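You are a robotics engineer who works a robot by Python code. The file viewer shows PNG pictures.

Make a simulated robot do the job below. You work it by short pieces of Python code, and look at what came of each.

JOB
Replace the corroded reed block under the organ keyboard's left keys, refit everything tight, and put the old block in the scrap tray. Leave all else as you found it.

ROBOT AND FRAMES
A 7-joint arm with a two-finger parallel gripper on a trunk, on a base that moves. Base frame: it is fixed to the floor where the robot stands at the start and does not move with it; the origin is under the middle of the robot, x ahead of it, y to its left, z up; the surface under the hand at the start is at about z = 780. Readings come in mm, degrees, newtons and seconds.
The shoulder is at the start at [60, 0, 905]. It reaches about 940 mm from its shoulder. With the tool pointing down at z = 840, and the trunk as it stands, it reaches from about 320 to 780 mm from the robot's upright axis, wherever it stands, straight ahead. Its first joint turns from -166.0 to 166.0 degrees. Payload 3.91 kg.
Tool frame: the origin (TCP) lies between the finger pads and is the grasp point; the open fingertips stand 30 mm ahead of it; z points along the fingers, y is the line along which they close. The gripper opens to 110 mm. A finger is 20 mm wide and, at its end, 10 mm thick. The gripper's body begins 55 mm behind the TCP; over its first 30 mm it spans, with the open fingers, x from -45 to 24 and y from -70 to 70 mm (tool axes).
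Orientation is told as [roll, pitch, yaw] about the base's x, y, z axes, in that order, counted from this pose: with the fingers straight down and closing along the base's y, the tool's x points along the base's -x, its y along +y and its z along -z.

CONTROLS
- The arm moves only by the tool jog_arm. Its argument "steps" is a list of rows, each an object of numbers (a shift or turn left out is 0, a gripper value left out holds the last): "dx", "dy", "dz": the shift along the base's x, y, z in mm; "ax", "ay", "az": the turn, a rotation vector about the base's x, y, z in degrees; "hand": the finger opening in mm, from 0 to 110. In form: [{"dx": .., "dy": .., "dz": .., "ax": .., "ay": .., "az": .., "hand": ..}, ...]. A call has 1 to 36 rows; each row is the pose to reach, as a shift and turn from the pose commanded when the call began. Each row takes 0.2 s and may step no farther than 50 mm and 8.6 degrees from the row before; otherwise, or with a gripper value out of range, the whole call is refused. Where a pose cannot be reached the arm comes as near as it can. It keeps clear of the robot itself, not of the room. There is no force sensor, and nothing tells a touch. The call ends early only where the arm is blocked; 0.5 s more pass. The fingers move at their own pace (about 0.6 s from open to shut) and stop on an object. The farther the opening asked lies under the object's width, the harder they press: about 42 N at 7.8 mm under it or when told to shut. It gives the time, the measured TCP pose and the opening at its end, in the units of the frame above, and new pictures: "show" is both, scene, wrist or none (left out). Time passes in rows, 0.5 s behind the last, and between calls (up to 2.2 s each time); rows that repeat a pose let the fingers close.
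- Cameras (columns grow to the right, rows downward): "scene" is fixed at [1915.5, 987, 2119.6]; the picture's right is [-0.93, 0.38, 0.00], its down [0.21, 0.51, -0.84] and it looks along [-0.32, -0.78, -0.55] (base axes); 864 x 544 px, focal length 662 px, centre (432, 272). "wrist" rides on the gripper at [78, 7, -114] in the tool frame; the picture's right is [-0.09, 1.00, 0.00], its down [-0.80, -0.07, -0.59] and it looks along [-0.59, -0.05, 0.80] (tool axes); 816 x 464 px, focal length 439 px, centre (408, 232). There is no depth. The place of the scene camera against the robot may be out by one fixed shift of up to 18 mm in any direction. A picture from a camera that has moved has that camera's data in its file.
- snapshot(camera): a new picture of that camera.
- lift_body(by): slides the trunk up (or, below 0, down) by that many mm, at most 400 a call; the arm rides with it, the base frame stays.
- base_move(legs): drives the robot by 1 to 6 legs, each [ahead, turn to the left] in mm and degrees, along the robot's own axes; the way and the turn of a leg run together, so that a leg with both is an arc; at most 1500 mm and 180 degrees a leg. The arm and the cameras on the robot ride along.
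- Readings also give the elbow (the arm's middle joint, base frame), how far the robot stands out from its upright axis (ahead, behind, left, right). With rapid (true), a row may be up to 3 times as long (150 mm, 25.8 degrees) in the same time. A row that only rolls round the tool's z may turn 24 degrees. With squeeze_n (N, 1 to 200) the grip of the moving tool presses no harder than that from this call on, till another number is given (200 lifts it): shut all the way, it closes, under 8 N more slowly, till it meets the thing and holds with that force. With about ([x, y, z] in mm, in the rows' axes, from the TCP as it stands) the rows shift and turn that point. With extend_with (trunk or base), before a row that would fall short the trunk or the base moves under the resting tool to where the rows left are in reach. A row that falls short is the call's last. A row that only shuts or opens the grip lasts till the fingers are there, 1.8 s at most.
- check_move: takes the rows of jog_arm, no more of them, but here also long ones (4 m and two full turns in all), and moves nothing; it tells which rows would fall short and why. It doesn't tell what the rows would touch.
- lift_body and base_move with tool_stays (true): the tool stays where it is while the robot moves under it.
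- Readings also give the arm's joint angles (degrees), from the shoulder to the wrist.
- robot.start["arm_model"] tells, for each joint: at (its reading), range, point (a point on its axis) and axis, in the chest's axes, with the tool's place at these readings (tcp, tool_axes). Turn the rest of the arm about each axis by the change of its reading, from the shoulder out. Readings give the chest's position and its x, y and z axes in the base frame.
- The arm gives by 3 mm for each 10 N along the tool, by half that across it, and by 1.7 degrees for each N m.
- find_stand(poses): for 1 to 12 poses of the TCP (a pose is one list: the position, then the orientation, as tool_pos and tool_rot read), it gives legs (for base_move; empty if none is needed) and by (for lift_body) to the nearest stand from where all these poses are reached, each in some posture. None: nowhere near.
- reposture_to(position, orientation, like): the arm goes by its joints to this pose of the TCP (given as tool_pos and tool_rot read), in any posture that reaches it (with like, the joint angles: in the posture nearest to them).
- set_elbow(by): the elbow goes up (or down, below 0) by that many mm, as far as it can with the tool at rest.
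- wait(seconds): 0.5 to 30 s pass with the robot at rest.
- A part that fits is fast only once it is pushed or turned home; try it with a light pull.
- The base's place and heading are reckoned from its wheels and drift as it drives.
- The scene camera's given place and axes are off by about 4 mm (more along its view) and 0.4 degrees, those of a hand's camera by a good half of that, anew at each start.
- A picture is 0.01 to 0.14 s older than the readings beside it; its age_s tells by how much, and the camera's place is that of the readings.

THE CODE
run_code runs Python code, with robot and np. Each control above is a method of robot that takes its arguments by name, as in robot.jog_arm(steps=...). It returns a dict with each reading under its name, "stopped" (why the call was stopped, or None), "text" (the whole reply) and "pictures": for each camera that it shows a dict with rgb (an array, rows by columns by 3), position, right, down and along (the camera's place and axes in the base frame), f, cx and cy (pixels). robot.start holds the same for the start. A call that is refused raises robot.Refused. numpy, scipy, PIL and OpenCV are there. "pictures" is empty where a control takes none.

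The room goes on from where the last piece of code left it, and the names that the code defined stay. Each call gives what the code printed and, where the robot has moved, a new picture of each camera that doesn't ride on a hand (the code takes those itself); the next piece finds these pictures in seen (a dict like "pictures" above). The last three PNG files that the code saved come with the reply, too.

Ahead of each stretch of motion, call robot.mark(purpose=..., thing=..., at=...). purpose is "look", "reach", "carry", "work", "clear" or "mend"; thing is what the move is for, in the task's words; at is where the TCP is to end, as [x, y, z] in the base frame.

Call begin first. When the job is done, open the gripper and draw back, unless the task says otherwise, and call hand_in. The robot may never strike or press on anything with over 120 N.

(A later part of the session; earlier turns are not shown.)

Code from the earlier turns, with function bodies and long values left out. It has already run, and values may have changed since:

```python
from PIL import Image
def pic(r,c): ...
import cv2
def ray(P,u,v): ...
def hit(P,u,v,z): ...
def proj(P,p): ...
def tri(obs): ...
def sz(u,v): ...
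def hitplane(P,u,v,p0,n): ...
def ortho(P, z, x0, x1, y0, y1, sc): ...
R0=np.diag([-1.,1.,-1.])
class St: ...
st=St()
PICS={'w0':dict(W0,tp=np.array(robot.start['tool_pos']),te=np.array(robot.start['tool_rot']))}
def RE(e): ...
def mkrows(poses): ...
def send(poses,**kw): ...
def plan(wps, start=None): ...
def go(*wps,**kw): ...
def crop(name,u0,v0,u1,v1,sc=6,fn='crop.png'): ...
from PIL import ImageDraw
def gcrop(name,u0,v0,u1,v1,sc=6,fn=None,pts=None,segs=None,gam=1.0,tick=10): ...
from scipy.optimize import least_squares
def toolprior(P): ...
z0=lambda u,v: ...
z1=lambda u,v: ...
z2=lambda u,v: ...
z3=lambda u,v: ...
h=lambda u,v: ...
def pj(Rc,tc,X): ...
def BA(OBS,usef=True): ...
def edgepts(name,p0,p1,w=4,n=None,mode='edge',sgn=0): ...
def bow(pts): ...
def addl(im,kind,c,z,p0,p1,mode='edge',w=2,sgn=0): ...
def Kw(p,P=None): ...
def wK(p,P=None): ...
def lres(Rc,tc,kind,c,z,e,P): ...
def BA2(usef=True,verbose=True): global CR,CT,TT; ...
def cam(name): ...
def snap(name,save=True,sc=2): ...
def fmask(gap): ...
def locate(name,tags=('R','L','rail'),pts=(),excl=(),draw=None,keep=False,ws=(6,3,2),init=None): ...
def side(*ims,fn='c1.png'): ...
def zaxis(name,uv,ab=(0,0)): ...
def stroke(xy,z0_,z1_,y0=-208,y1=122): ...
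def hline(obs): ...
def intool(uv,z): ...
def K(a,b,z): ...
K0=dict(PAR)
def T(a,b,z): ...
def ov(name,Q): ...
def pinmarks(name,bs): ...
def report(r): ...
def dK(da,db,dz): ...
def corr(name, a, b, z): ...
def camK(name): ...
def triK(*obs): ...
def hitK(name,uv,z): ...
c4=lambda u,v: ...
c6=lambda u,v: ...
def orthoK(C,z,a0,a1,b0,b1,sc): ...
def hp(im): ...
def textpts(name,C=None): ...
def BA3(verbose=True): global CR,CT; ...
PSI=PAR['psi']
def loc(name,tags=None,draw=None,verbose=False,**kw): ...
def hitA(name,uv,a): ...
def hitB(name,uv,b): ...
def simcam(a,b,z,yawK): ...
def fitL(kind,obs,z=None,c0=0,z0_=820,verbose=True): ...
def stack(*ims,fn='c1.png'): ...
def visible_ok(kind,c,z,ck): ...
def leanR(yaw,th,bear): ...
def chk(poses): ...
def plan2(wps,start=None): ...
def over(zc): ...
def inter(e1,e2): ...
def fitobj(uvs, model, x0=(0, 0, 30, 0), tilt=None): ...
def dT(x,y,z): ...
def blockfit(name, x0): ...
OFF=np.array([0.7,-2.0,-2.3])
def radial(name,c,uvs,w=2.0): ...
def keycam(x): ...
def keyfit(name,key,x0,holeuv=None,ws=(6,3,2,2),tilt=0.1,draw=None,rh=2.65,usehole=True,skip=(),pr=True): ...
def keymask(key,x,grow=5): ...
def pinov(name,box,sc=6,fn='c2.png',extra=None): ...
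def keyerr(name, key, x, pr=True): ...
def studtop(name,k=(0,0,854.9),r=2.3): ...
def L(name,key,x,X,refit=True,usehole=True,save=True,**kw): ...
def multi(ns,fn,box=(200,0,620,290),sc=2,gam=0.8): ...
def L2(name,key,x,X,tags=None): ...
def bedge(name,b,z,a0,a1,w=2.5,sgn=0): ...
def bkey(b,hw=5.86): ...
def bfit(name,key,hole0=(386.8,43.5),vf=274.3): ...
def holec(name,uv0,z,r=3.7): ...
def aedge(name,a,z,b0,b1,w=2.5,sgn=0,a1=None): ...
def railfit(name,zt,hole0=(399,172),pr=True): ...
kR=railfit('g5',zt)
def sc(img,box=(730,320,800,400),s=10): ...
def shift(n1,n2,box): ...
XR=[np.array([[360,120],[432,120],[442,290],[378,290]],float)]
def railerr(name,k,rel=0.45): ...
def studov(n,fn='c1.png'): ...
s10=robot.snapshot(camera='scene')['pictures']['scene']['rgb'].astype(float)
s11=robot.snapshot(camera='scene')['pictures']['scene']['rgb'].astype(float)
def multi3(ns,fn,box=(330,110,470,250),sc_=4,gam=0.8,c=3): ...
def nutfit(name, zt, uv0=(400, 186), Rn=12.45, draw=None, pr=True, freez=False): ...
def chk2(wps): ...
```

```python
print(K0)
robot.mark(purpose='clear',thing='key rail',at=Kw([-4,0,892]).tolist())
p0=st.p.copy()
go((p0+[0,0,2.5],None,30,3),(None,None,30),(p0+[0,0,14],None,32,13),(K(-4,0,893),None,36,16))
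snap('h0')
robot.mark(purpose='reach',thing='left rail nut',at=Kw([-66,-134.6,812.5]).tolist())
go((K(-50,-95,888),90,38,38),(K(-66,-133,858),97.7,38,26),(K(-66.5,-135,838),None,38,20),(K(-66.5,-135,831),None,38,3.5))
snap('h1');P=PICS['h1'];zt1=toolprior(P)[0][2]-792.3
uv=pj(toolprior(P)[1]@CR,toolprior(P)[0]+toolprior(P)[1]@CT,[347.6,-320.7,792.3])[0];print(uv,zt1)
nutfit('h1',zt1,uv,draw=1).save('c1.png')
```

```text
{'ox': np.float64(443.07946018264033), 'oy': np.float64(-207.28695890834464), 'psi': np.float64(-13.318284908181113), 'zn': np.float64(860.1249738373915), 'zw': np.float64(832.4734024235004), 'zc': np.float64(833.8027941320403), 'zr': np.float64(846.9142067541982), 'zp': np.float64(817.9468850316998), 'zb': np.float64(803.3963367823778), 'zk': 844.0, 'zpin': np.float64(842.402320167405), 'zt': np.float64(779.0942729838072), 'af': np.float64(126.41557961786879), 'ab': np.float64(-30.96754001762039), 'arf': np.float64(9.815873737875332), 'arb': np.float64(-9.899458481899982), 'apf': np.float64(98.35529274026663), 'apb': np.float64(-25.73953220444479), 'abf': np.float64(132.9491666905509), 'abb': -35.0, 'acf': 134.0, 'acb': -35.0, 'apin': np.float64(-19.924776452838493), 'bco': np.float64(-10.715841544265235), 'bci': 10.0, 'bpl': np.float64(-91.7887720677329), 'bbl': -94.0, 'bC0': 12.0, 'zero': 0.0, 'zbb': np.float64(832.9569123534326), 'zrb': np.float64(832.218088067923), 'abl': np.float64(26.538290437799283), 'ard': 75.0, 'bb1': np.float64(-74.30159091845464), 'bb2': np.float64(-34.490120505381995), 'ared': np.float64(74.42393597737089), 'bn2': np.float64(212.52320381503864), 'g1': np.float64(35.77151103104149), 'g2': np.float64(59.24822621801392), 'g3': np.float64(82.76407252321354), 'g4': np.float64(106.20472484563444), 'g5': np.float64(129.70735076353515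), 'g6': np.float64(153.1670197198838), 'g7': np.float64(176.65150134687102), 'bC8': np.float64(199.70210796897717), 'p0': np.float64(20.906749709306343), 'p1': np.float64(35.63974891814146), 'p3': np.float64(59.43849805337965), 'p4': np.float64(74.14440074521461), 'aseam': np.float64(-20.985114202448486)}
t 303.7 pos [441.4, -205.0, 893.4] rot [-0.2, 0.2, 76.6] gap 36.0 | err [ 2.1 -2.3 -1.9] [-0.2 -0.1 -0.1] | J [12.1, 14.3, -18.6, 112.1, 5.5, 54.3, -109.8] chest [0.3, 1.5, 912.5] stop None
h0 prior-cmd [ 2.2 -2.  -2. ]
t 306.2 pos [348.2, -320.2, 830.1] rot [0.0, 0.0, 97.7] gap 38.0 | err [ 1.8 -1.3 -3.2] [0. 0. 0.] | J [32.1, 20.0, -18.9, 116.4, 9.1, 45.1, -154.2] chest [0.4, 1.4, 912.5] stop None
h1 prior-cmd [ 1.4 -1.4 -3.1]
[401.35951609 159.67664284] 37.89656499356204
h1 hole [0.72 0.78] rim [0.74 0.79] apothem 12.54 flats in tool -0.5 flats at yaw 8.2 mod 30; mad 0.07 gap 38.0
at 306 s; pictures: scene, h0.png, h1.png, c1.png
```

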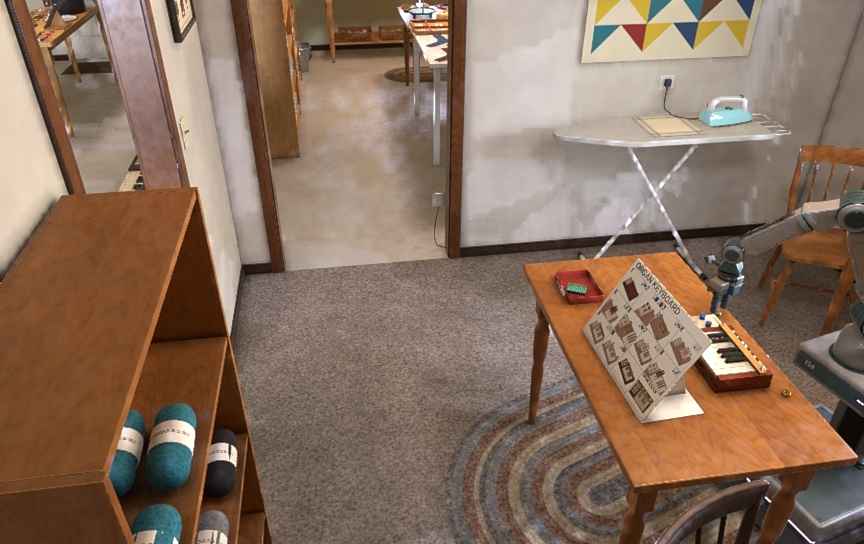

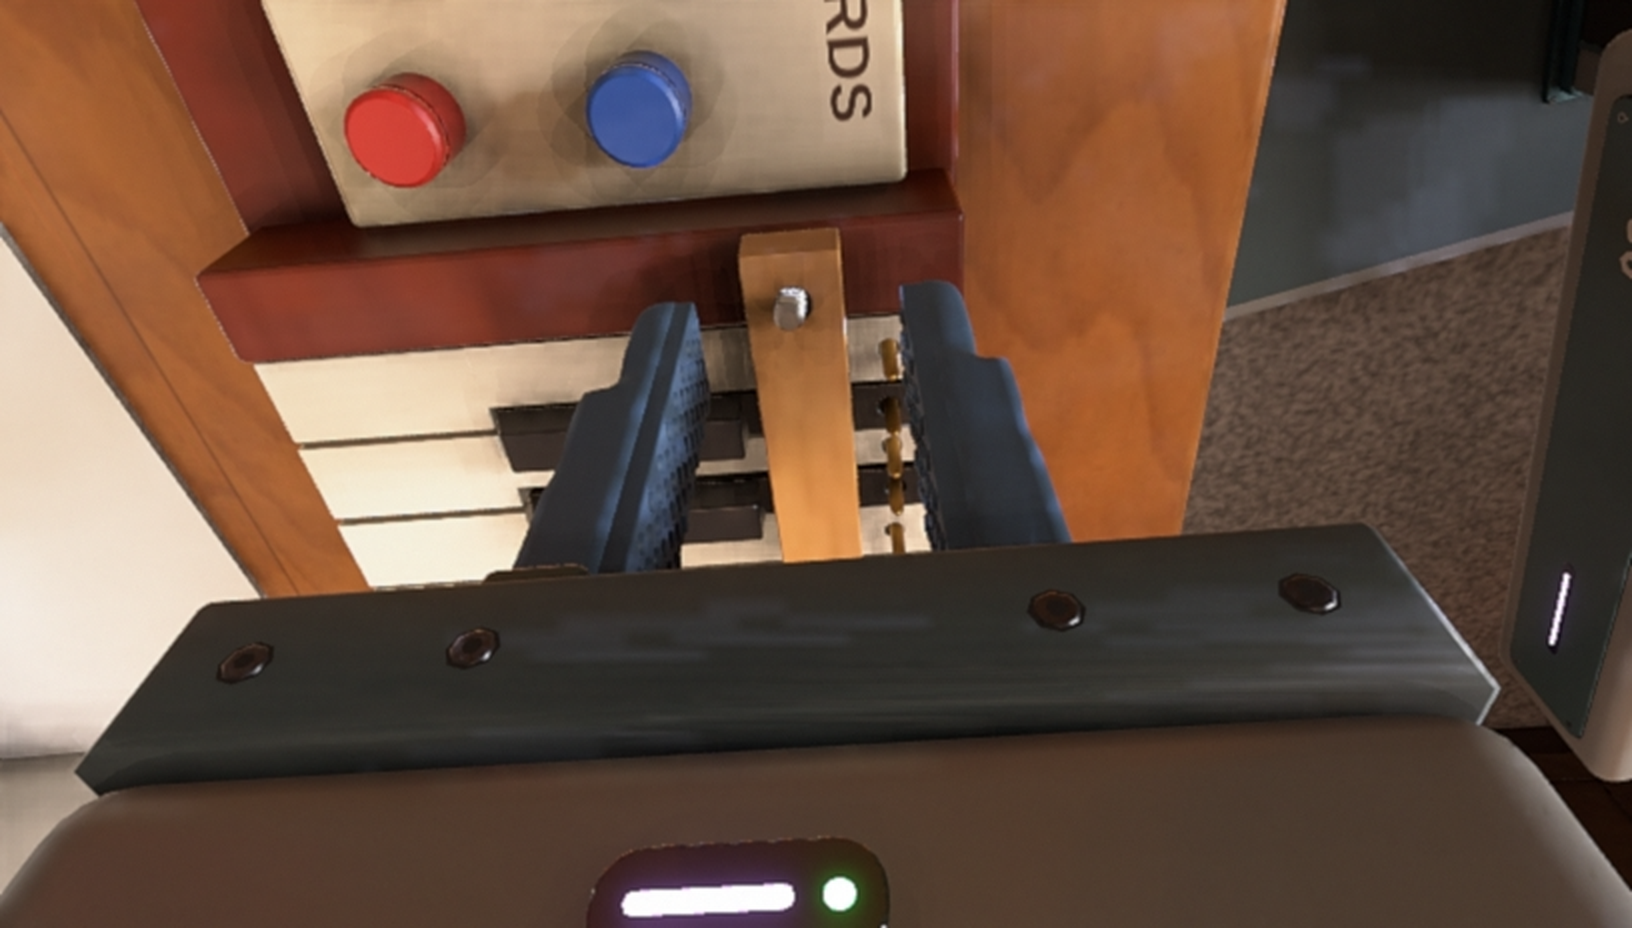

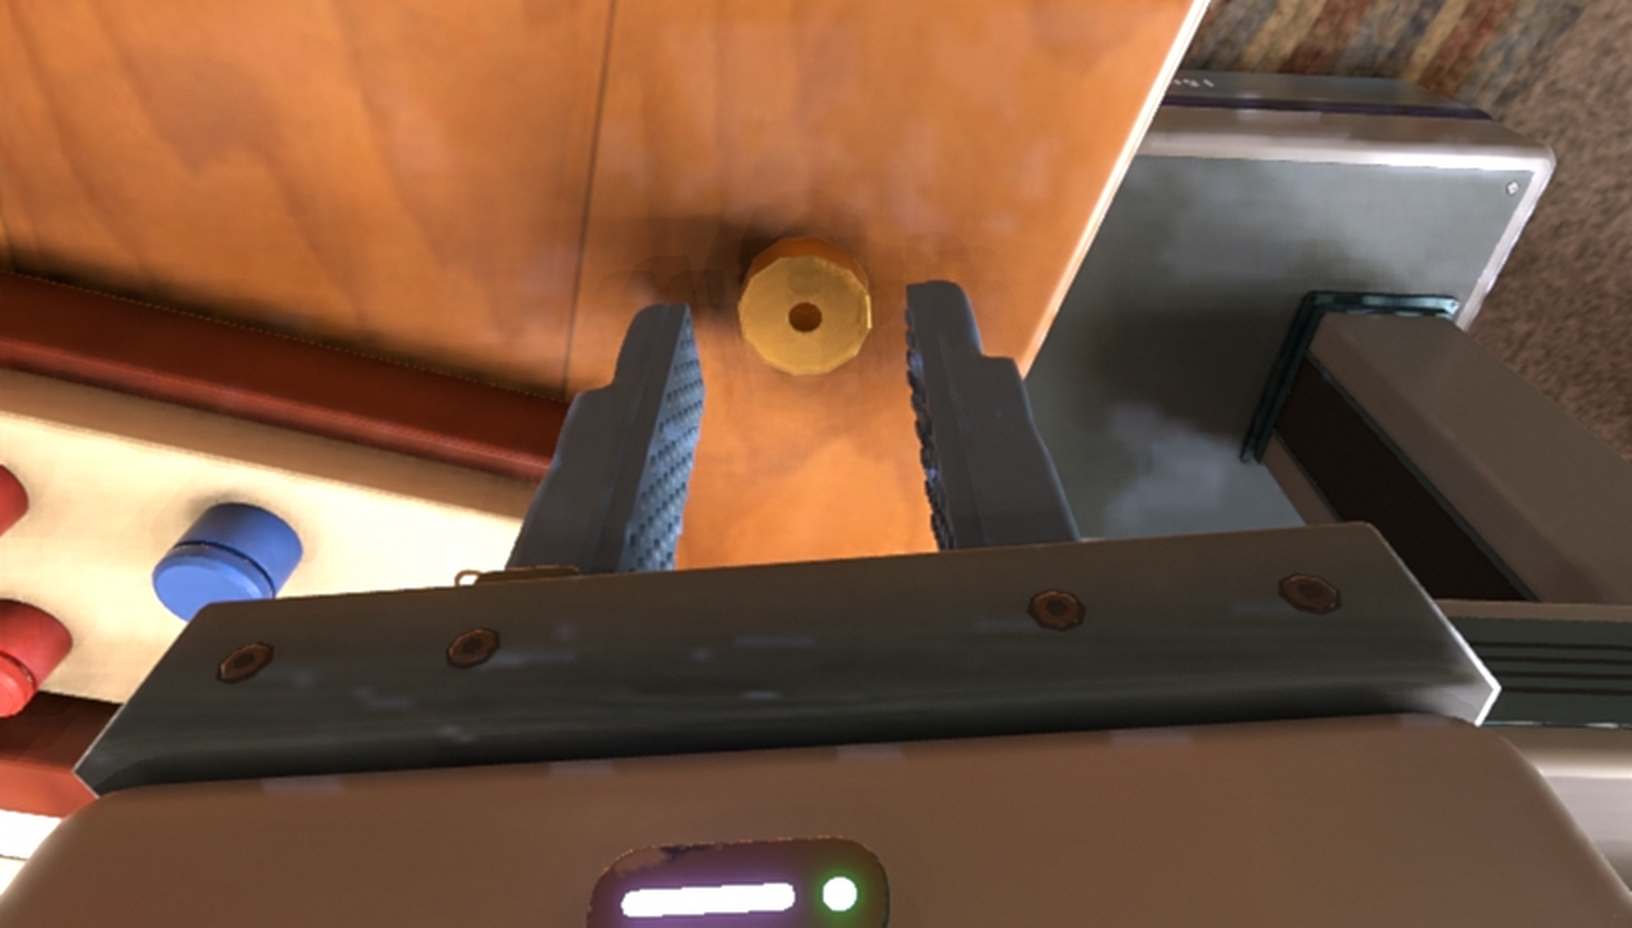

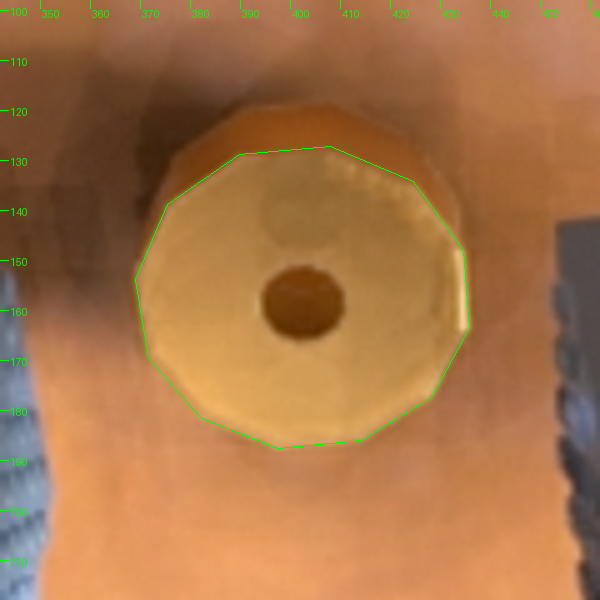

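```python
go((st.p+dT(0.6,0.6,17.4),None,34,4.5))
snap('h2');P=PICS['h2'];zt1=toolprior(P)[0][2]-792.3;print(zt1)
nutfit('h2',zt1,draw=1).save('c1.png')
```

```text
t 307.5 pos [348.6, -321.0, 812.9] rot [0.0, 0.0, 97.7] gap 34.4 | err [ 2.7 -1.4 -3. ] [0. 0. 0.] | J [32.7, 21.6, -18.3, 117.5, 9.9, 42.5, -154.8] chest [0.3, 1.5, 912.5] stop None
h2 prior-cmd [ 2.1 -1.2 -2.9]
20.74433449518358
h2 hole [0.67 0.91] rim [1.73 0.67] apothem 12.18 flats in tool -1.5 flats at yaw 9.2 mod 30; mad 0.17 gap 34.4
at 307 s; pictures: scene, h2.png, c1.png
```

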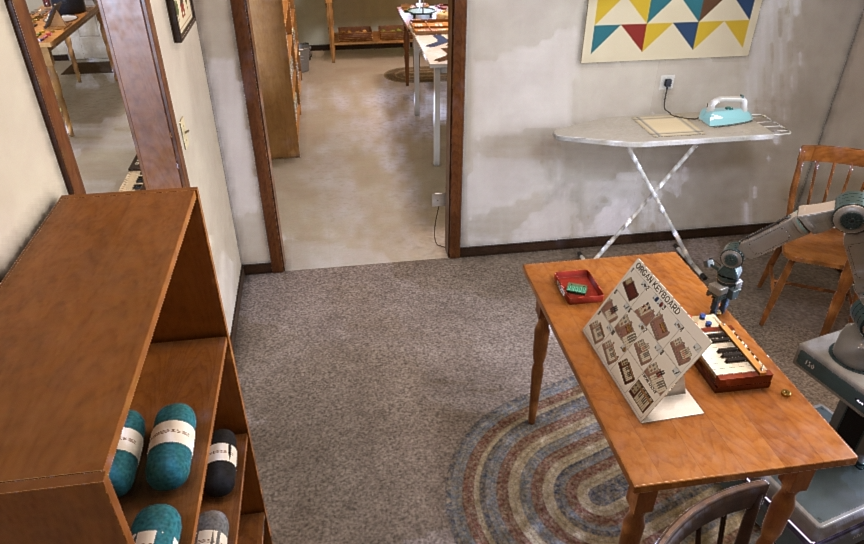

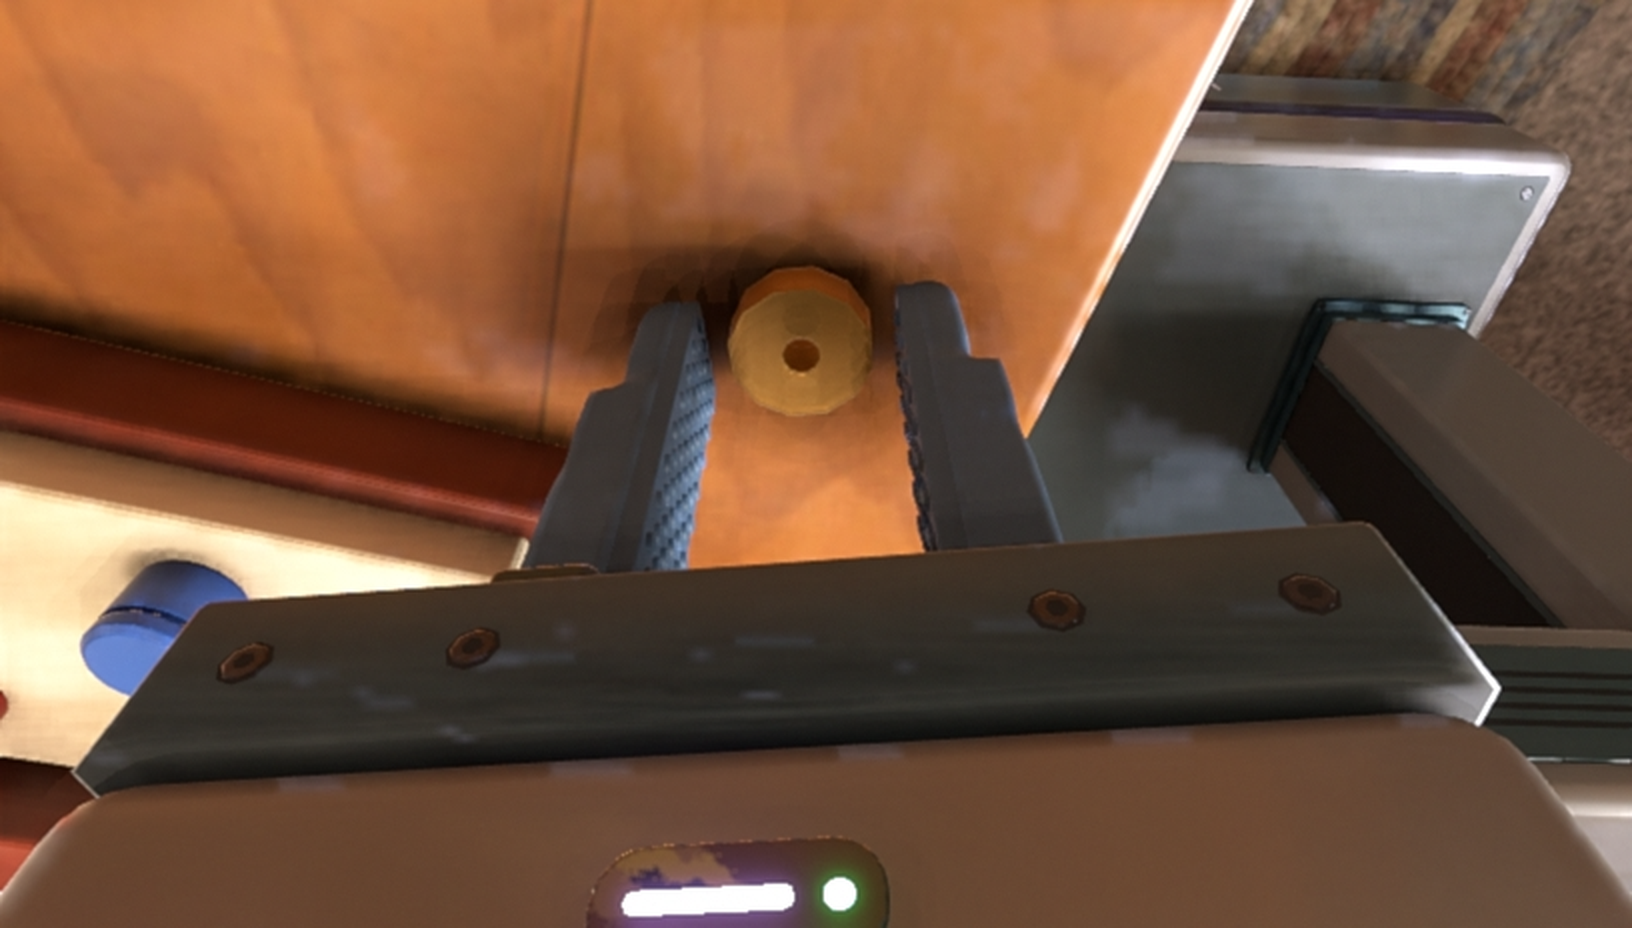

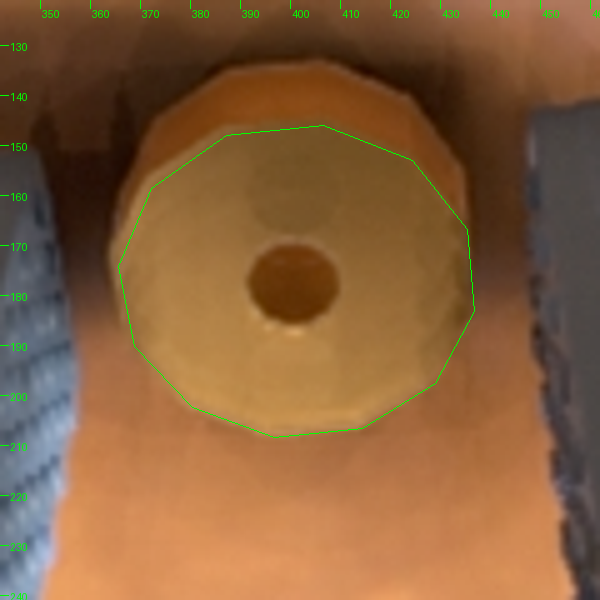

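```python
k,ph,ap=nutfit('h2',zt1,(400.7,177.8))
go((st.p+dT(k[0]*0.85,k[1]*0.8,0.3),None,34,1.2))
snap('h3',save=False);P=PICS['h3'];zt1=toolprior(P)[0][2]-792.3;print(zt1)
def nut2(name,zt,uv=(400,183),**kw):
    img=PICS[name]['rgb'].astype(float).sum(2);u0,v0=int(uv[0]),int(uv[1]);s=134/(114+zt)
    yy,xx=np.mgrid[-16:17,-16:17];r=np.hypot(xx/1.0,yy/0.88)/s;ker=(r<7.5)/np.sum(r<7.5)-((r>11.5)&(r<15.5))/np.sum((r>11.5)&(r<15.5))
    f=cv2.filter2D(img,-1,ker)[v0-14:v0+15,u0-14:u0+15];j=np.unravel_index(np.argmin(f),f.shape)
    return nutfit(name,zt,(u0-14+j[1]+.5,v0-14+j[0]+.5),**kw)
k,ph,ap=nut2('h3',zt1)
nut2('h3',zt1,draw=1,pr=False).save('c1.png')
```

```text
h2 hole [2.09 0.38] rim [2.11 0.35] apothem 12.5 flats in tool -0.6 flats at yaw 8.3 mod 30; mad 0.06 gap 34.4
t 308.2 pos [346.6, -323.4, 812.9] rot [0.0, 0.0, 97.7] gap 34.4 | err [ 0.8 -2.  -2.7] [0. 0. 0.] | J [33.0, 21.8, -18.2, 117.1, 10.0, 42.5, -155.2] chest [0.3, 1.4, 912.5] stop None
h3 prior-cmd [ 0.9 -1.5 -2.9]
20.363970761460337
h3 hole [-0.72 -0.09] rim [-0.71 -0.16] apothem 12.5 flats in tool -0.2 flats at yaw 7.9 mod 30; mad 0.05 gap 34.4
at 308 s; pictures: scene, c1.png
```

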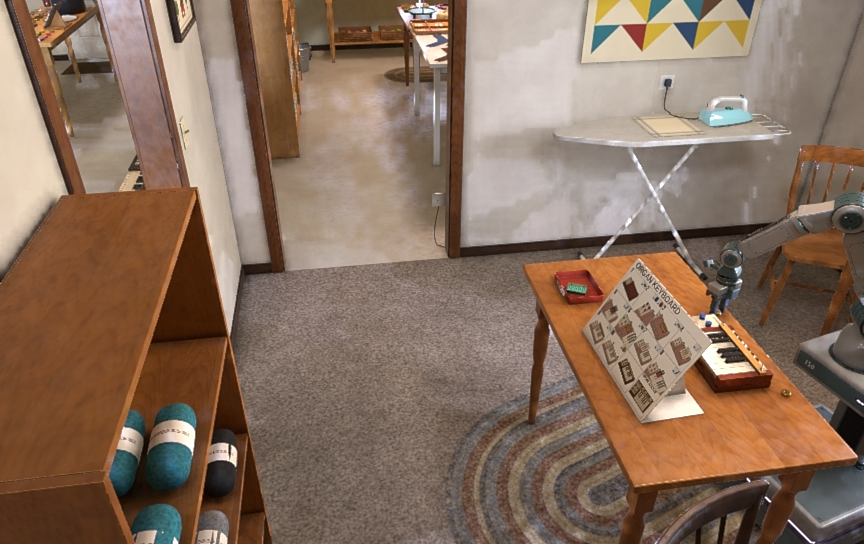

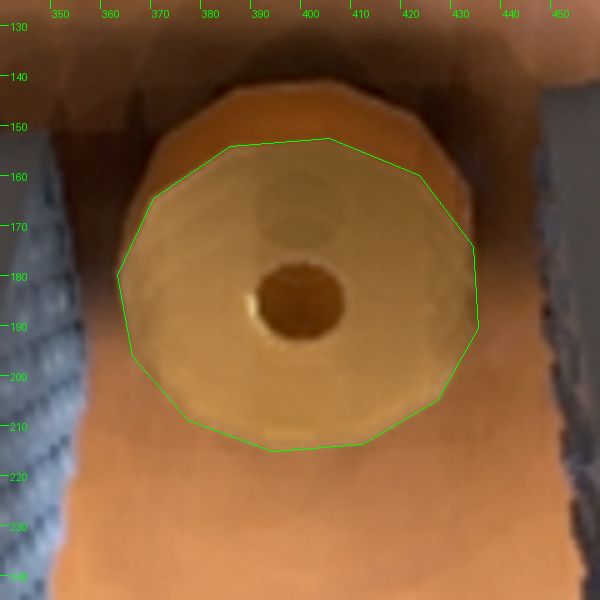

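```python
go((None,None,0))
snap('h4',save=False);kN,ph,ap=nut2('h4',20.4)
robot.mark(purpose='carry',thing='left rail nut',at=Kw([0,0,884.5]).tolist())
if 22.5<st.last['finger_gap']<26:
    go((st.p+[0,0,8],None,0,8),(K(-62,-125,868),104,0,28),(K(-42,-85,900),114,0,30),(K(-6,-8,903),133,0,30),(K(-1.2,-0.4,897),135,0,6),(K(-1.2,-0.4,893),None,0,2))
    snap('h5');kN,ph,ap=nut2('h5',20.4)
    XN=[np.array([[355,130],[445,130],[445,225],[355,225]],float)]
    loc('h5',tags=['R','ci'],excl=XN,verbose=True,draw='c1.png')
```

```text
t 308.8 pos [346.4, -323.2, 812.8] rot [0.0, 0.0, 97.7] gap 23.6 | err [ 0.6 -1.8 -2.8] [0. 0. 0.] | J [33.0, 21.8, -18.2, 117.2, 10.0, 42.5, -155.2] chest [0.4, 1.4, 912.5] stop None
h4 prior-cmd [ 0.7 -1.3 -3. ]
h4 hole [-0.91  0.09] rim [-0.89  0.1 ] apothem 12.52 flats in tool 1.3 flats at yaw 6.4 mod 30; mad 0.08 gap 23.6
t 311.7 pos [442.8, -204.7, 893.9] rot [0.0, -0.1, 135.1] gap 0.1 | err [ 0.9 -0.9 -1.4] [0.1 0.1 0.1] | J [22.1, 14.1, -7.1, 111.6, 2.2, 54.5, -165.4] chest [0.3, 1.5, 912.5] stop None
h5 prior-cmd [ 0.6 -0.7 -1.3]
h5 hole [3.59 6.73] rim [3.9  6.78] apothem 12.24 flats in tool -5.7 flats at yaw 20.8 mod 30; mad 0.6 gap 0.1
h5 K [ -0.69  -0.37 892.74] tilt [-0.3  -0.16] yawK 148.72 |  vs prior [ 0.63 -1.35 -1.31  0.28 -0.15 -0.12] sd [0.23 0.14 0.18] | vs cmd [ 1.2  -2.1  -2.56] txt 3
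    [('g7', -0.0), ('g4', -0.6), ('g5', 0.2), ('bpl', 0.0), ('apb', 0.1), ('ab', -0.0), ('kF', 0.6), ('kG', -1.7), ('kA', 0.4), ('bFr', -0.8), ('bci', -1.1)]
at 312 s; pictures: scene, h5.png, c1.png
```

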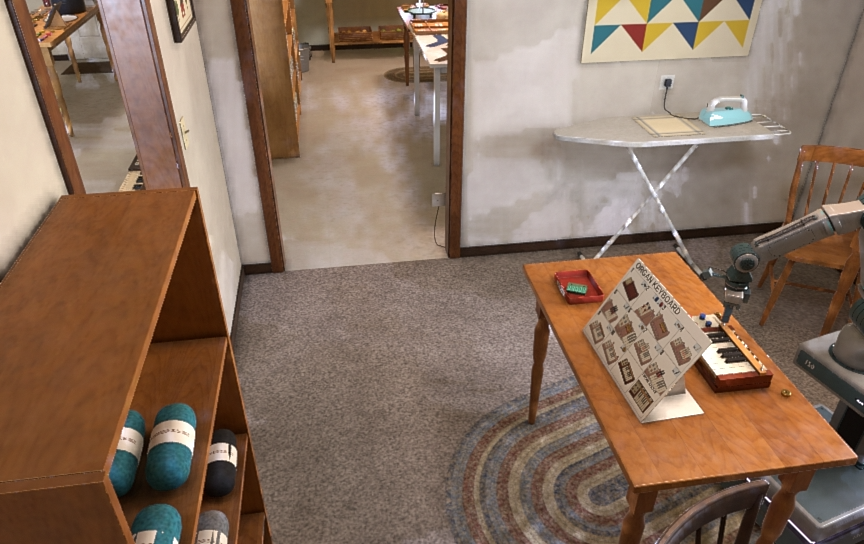

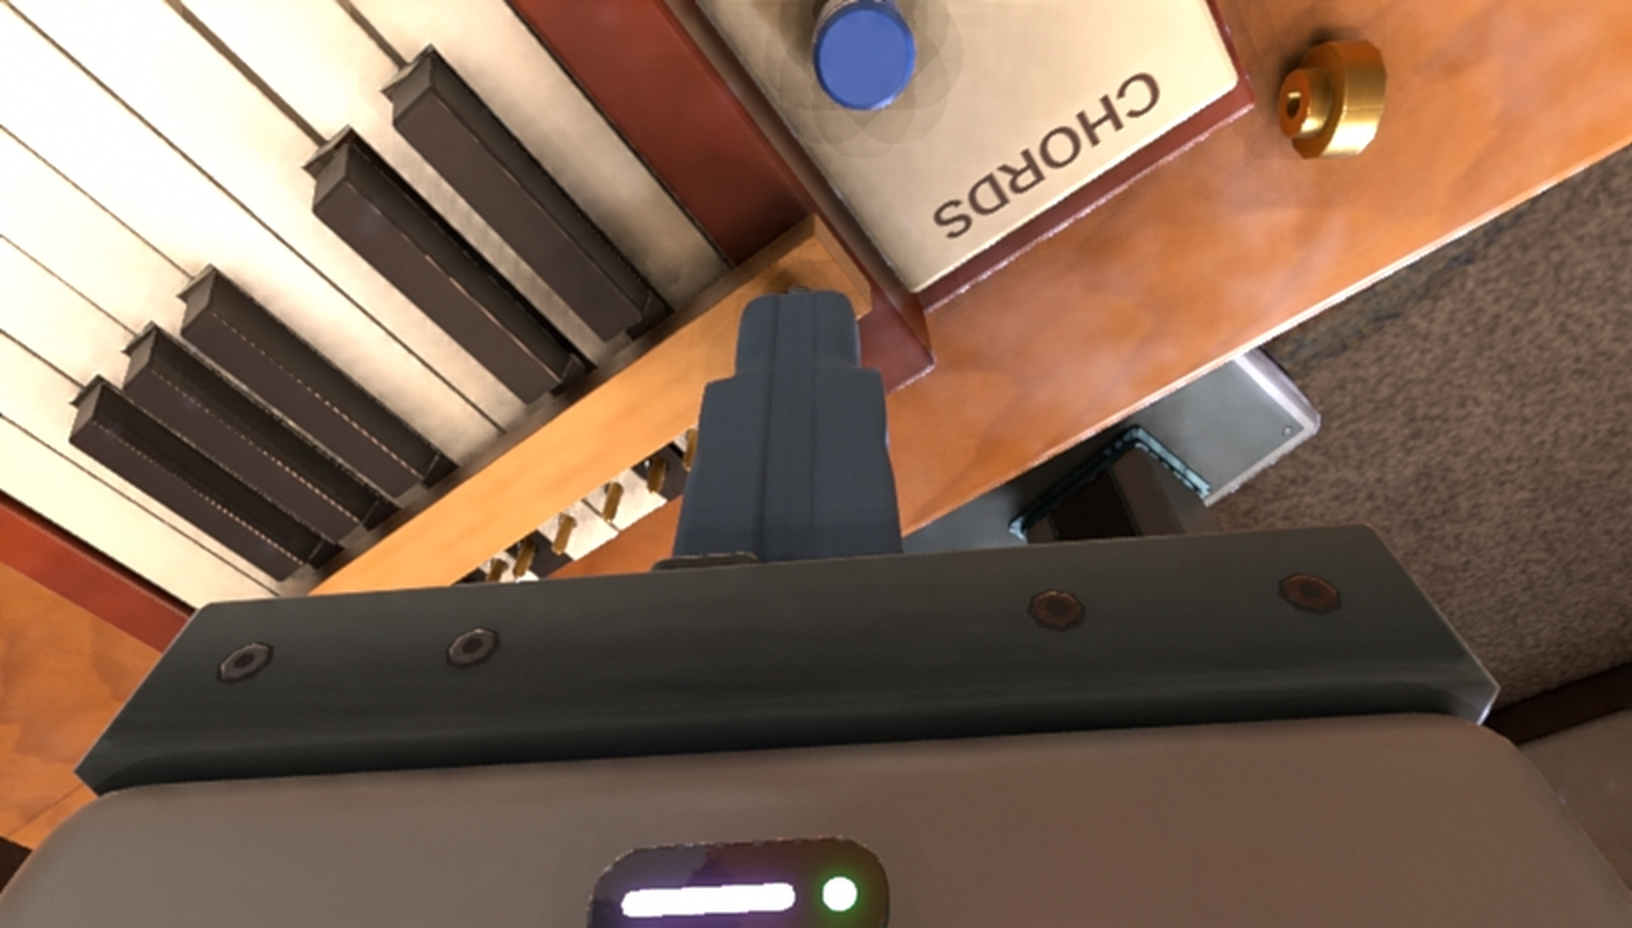

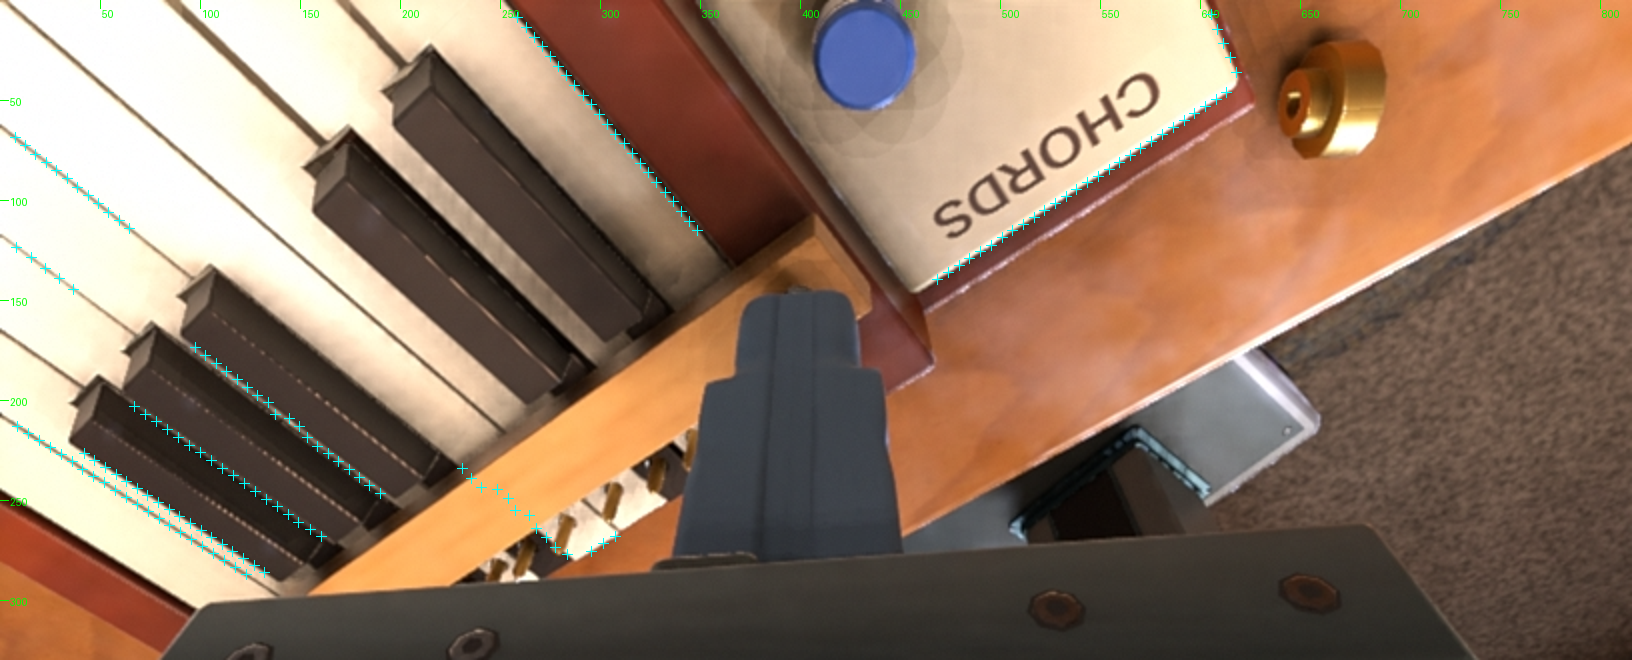

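```python
snap('h6',save=False)
S=robot.snapshot(camera='scene')['pictures']['scene']
side(gcrop('h5',620,5,710,95,10,gam=0.8),gcrop('h6',620,5,710,95,10,gam=0.8),fn='c1.png')
sc(S['rgb'].astype(float),(680,285,760,345),12).save('c2.png')
print(hitK('h5',(668,50),791))
print({k:v for k,v in st.last.items() if k not in('pictures','text')})
```

```text
h6 prior-cmd [ 0.6 -0.7 -1.3]
[ -54.59 -114.46  791.  ]
{'stopped': None, 'time_s': 311.7, 'tool_pos': [442.8, -204.7, 893.9], 'tool_rot': [0.0, -0.1, 135.1], 'finger_gap': 0.1, 'joint angles': [22.1, 14.1, -7.1, 111.6, 2.2, 54.5, -165.4], 'elbow': [179.4, -55.1, 1267.8], "joints allow a turn about the tool's z of": [360.0, -10.0], 'trunk travel left (down, up)': [-353.0, 257.0], 'robot x, y, heading': [1.0, 3.7, 0.3], 'stands out': [517.0, 250.0, 258.0, 291.0], 'chest position': [0.3, 1.5, 912.5], 'chest axes': [[1.0, -0.0001, 0.0003], [0.0001, 1.0, -0.0005], [-0.0003, 0.0005, 1.0]]}
at 312 s; pictures: c1.png, c2.png
```

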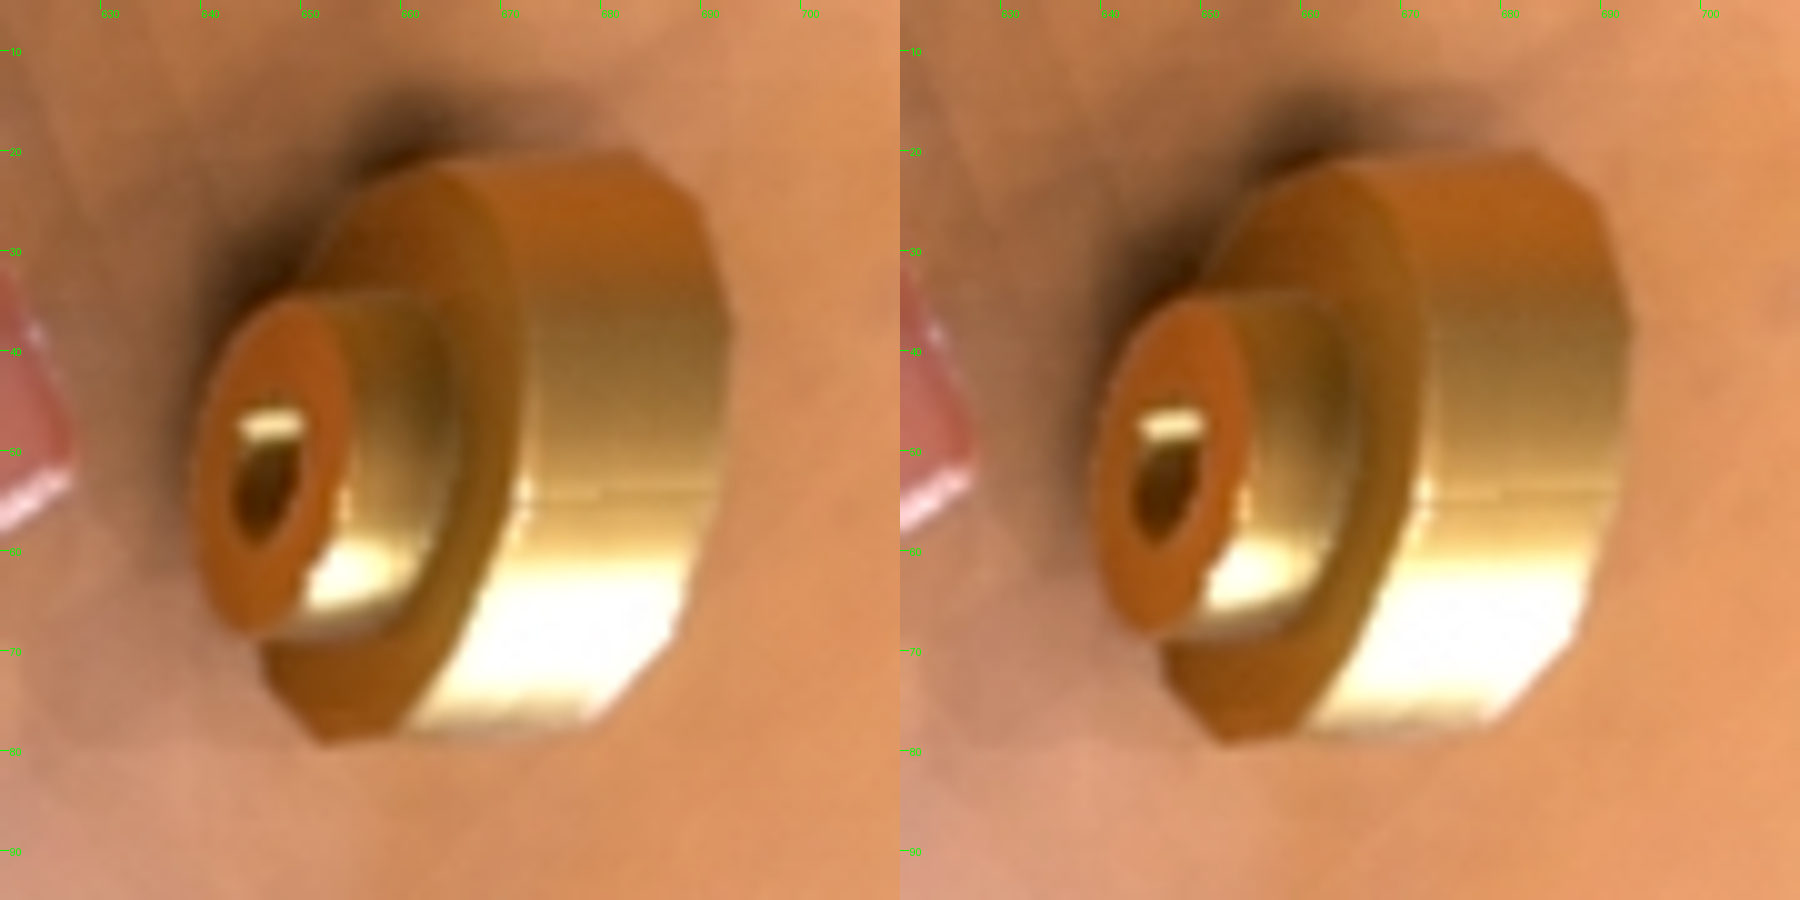

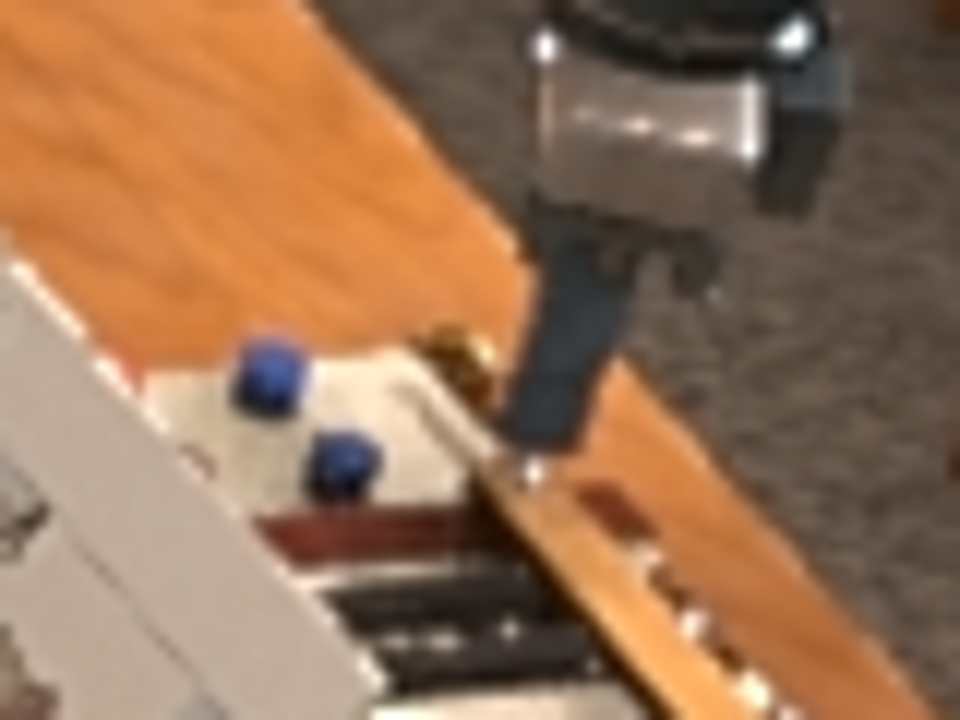

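```python
loc('h5',tags=['R','ci'],excl=XN)
p,R=TT['h5'];Rc,tc=R@CR,p+R@CT
top=np.array([(683.5,20),(690,25.5),(693.2,37.5),(691.5,54),(687,68.5),(679,77)])
bot=np.array([(664,21.3),(670,27),(672.6,38.8),(672,54.5),(668,68.5),(660.5,78),(652.5,79.5),(646.3,73)])
hubc=np.array([646.8,52.0]);hubp=np.array([(649.5,35.3),(645,68.2),(639,55),(655.2,45),(654,57),(641.5,42)])
RC=12.5/np.cos(np.radians(15))
def nutframe(az,el):
    n=np.array([np.cos(el)*np.cos(az),np.cos(el)*np.sin(az),np.sin(el)]);e1=np.cross([0,0,1],n);e1/=np.linalg.norm(e1);return n,e1,np.cross(n,e1)
def res(x,sg):
    c=x[:3];n,e1,e2=nutframe(*np.radians(x[3:5]));ph=x[5];hw,hh,rh=x[6:9]
    V=lambda k,s:c+n*s+RC*(np.cos(np.radians(ph+sg*30*k))[:,None]*e1+np.sin(np.radians(ph+sg*30*k))[:,None]*e2)
    r=[(pj(Rc,tc,Kw(V(np.arange(6),hw/2)))-top).ravel(),(pj(Rc,tc,Kw(V(np.arange(8),-hw/2)))-bot).ravel(),pj(Rc,tc,Kw(c-n*(hw/2+hh)))[0]-hubc]
    th=np.linspace(0,2*np.pi,720);ring=pj(Rc,tc,Kw(c-n*(hw/2+hh)+rh*(np.cos(th)[:,None]*e1+np.sin(th)[:,None]*e2)))
    r.append([np.linalg.norm(ring-q,axis=1).min() for q in hubp])
    low=min(V(np.arange(12),hw/2)[:,2].min(),V(np.arange(12),-hw/2)[:,2].min());r.append([(low-779)/0.2])
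    return np.concatenate(r)
best=None
for sg in(1,-1):
  for ph in range(0,360,45):
    s=least_squares(res,[-54,-114,791.5,-120,0,ph,9,5,7],args=(sg,),loss='soft_l1',f_scale=0.5)
    if best is None or s.cost<best[0].cost: best=(s,sg)
s,sg=best;NX=s.x;print(sg,s.x.round(2),s.cost,np.abs(s.fun).max().round(2))
print('base',Kw(NX[:3]).round(1),'axis az in base',NX[3]+PSI)
print(robot.start['arm_model'])
```

```text
h5 K [ -0.69  -0.37 892.74] tilt [-0.3  -0.16] yawK 148.72 |  vs prior [ 0.63 -1.35 -1.31  0.28 -0.15 -0.12] sd [0.23 0.14 0.18] | vs cmd [ 1.2  -2.1  -2.56] txt 3
-1 [ -54.99 -114.5   790.46  -99.92   51.88  -36.62    8.96    5.44    7.32] 3.694489735550931 1.57
base [ 363.2 -303.8  790.5] axis az in base -113.70858813582434
{'at': [1.69, 2.2, -8.94, 103.94, 1.0, 74.44, -10.87], 'range': [[-164.0, 164.0], [-84.0, 118.0], [-147.0, 147.0], [2.0, 147.0], [-164.0, 164.0], [-115.0, 115.0], [-172.0, 172.0]], 'point': [[67.6, -10.9, -164.6], [69.2, -13.3, -4.6], [74.7, -15.1, 109.2], [124.7, -26.3, 372.9], [240.9, -48.1, 376.7], [464.8, -89.6, 307.7], [463.6, -87.7, 237.8]], 'axis': [[-0.0102, 0.0148, -0.9998], [0.0296, 0.9995, 0.0144], [0.0485, -0.0159, 0.9987], [0.1844, 0.9828, 0.0067], [0.9411, -0.1746, -0.2897], [0.1893, 0.9816, 0.0233], [-0.0176, 0.0271, -0.9995]], 'slides': [False, False, False, False, False, False, False], 'tcp': [461.2, -84.1, 102.8], 'tool_axes': [[-0.9998, 0.0004, 0.0176], [0.0008, 0.9996, 0.0271], [-0.0176, 0.0271, -0.9995]]}
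at 312 s; pictures: none, as the robot has not moved
```

```python
best=None
for sg in(1,-1):
  for ph in range(0,360,30):
    s=least_squares(res,[-54,-114,791.5,-121,0,ph,9,5,7],args=(sg,),loss='soft_l1',f_scale=0.5,bounds=([-99,-150,700,-180,-20,-400,5,2,4],[0,-90,830,0,20,800,14,9,10]))
    if best is None or s.cost<best[0].cost: best=(s,sg)
s,sg=best;NX=s.x;print(sg,s.x.round(2),s.cost,np.abs(s.fun).max().round(2))
print('base',Kw(NX[:3]).round(1),'axis az in base',NX[3]+PSI,'vertex phase',NX[5]%30)
def nutsegs(c,n,e1,ph,hw=9,hh=5,rh=7):
    e2=np.cross(n,e1);a=np.radians(ph+30*np.arange(13));C=np.cos(a)[:,None]*e1+np.sin(a)[:,None]*e2
    t=np.linspace(0,2*np.pi,25);D=np.cos(t)[:,None]*e1+np.sin(t)[:,None]*e2
    return [c+n*hw/2+RC*C,c-n*hw/2+RC*C,c-n*(hw/2+hh)+rh*D,c-n*(hw/2+hh)+3.1*D,c+n*hw/2+3.1*D]
n,e1,e2=nutframe(*np.radians(NX[3:5]))
gcrop('h5',620,5,710,95,10,'c1.png',gam=0.8,segs=[pj(Rc,tc,Kw(q)) for q in nutsegs(NX[:3],n,e1,NX[5],*NX[6:9])])
# the keyboard's rear left corner
for nm,uv,z in[('base corner top',h(1253,104),803.6),('panel corner',h(1238,80),817.8)]: print(nm,hitK('h5',uv,z))
print(R0); print(CT)
```

```text
1 [ -54.07 -113.88  791.88 -121.83   -0.56   -6.64    8.55    5.06    7.26] 4.342992188458906 1.5
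base [ 364.2 -303.4  791.9] axis az in base -135.61779863199075 vertex phase 23.357293006619102
base corner top [-37.86 -95.74 803.6 ]
panel corner [-24.63 -91.75 817.8 ]
[[-1.  0.  0.]
 [ 0.  1.  0.]
 [ 0.  0. -1.]]
[  77.87751971    9.88562117 -114.35142576]
at 312 s; pictures: c1.png
```

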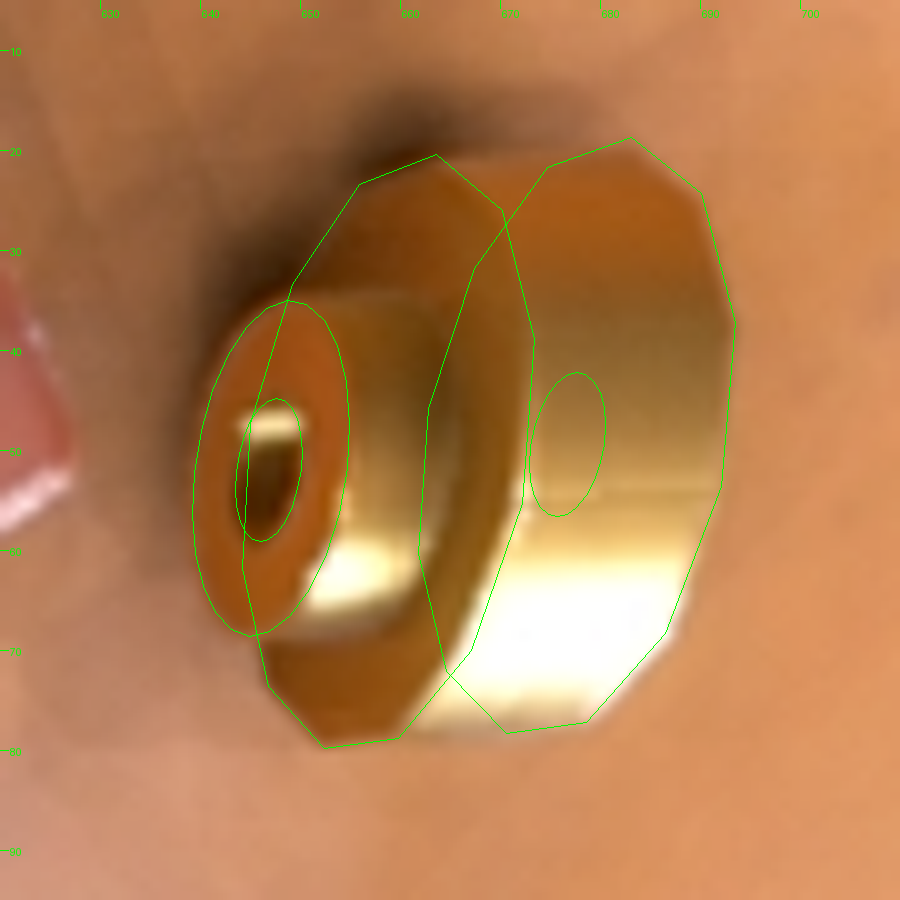

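```python
YN=NX[3]+PSI+180;NC=Kw([NX[0],NX[1],791.7]);print(YN,NC)
def RT(e): return RE(np.array(e,float)).as_matrix()@R0
def at(c,e,xn=0,zn=24,yn=0): return np.array(c)-RT(e)@np.array([xn,yn,zn])-OFF
eP=[0,-45,YN];eS=[0,30,YN]
PL=Kw([-62,-165,790.5])
wps=[(K(-45,-110,895),[0,-18,78],38,40),(at(NC,eP,0,75),eP,38,30),(at(NC,eP,0,54),eP,38,12),(at(NC,eP),eP,38,30),(at(NC+[0,0,15],eP),eP,0,30),(at(PL+[0,0,15],eS),eS,0,30,30),(at(PL,eS),eS,0,30),(at(PL,[0,0,YN]),[0,0,YN],38,30,30)]
ps=plan(wps);print(len(ps));r=robot.check_move(steps=mkrows(ps));print(r['text'])
print([wK(w[0]).round(0) for w in wps])
print(RT(eP).round(2))
```

```text
44.38220136800925 [ 364.21779101 -303.36999781  791.7       ]
23
every row is in reach
[array([ -46., -108.,  897.]), array([ -83., -157.,  847.]), array([ -75., -145.,  832.]), array([ -64., -127.,  811.]), array([ -64., -127.,  826.]), array([ -57., -153.,  829.]), array([ -57., -153.,  814.]), array([ -63., -163.,  817.])]
[[-0.51 -0.7   0.51]
 [-0.49  0.71  0.49]
 [-0.71 -0.   -0.71]]
at 312 s; pictures: scene
```

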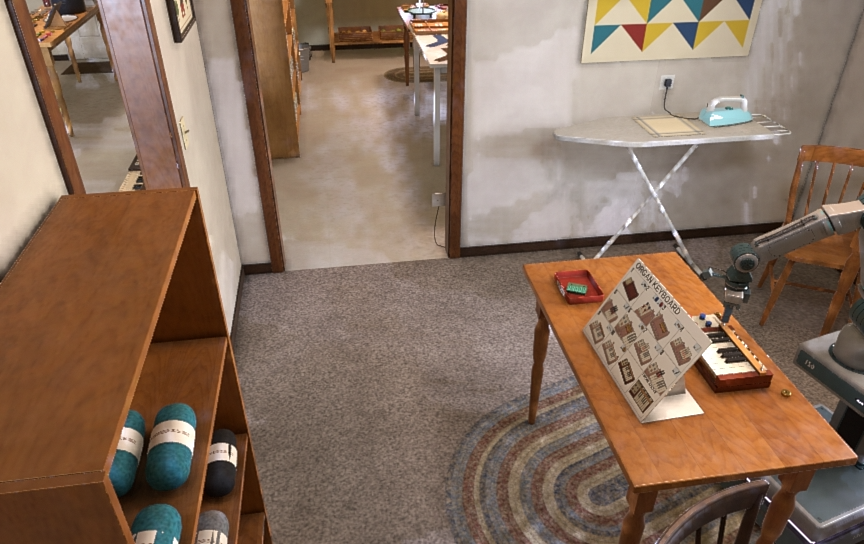

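```python
robot.mark(purpose='mend',thing='left rail nut',at=(at(NC,eP)+OFF).tolist())
go((K(-45,-110,897),[0,-18,78],38,40),(at(NC,eP,0,78),eP,38,30),(at(NC,eP,0,58),eP,38,10),(at(NC,eP,0,52),eP,38,3))
snap('h7');P=PICS['h7'];p,R=toolprior(P);Rc,tc=R@CR,p+R@CT
n,e1,e2=nutframe(*np.radians(NX[3:5]))
gcrop('h7',330,70,480,220,7,'c1.png',gam=0.8,segs=[pj(Rc,tc,Kw(q)) for q in nutsegs(NX[:3],n,e1,NX[5],*NX[6:9])])
print({k:v for k,v in st.last.items() if k not in('pictures','text')})
```

```text
t 315.7 pos [337.4, -328.8, 830.5] rot [0.2, -45.0, 44.6] gap 38.0 | err [ 0.2 -1.7 -0.3] [0.1 0.1 0.4] | J [51.3, 30.8, -20.7, 112.3, 52.4, 74.3, -147.6] chest [-0.7, 1.5, 911.3] stop None
h7 prior-cmd [-0.1 -1.9 -1.2]
{'stopped': None, 'time_s': 315.7, 'tool_pos': [337.4, -328.8, 830.5], 'tool_rot': [0.2, -45.0, 44.6], 'finger_gap': 38.0, 'joint angles': [51.3, 30.8, -20.7, 112.3, 52.4, 74.3, -147.6], 'elbow': [190.9, -187.9, 1215.2], "joints allow a turn about the tool's z of": [330.0, -30.0], 'trunk travel left (down, up)': [-353.0, 257.0], 'robot x, y, heading': [1.0, 3.7, 0.3], 'stands out': [379.0, 250.0, 258.0, 495.0], 'chest position': [-0.7, 1.5, 911.3], 'chest axes': [[1.0, 0.0, 0.0003], [0.0, 1.0, -0.0003], [-0.0003, 0.0003, 1.0]]}
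at 316 s; pictures: scene, h7.png, c1.png
```

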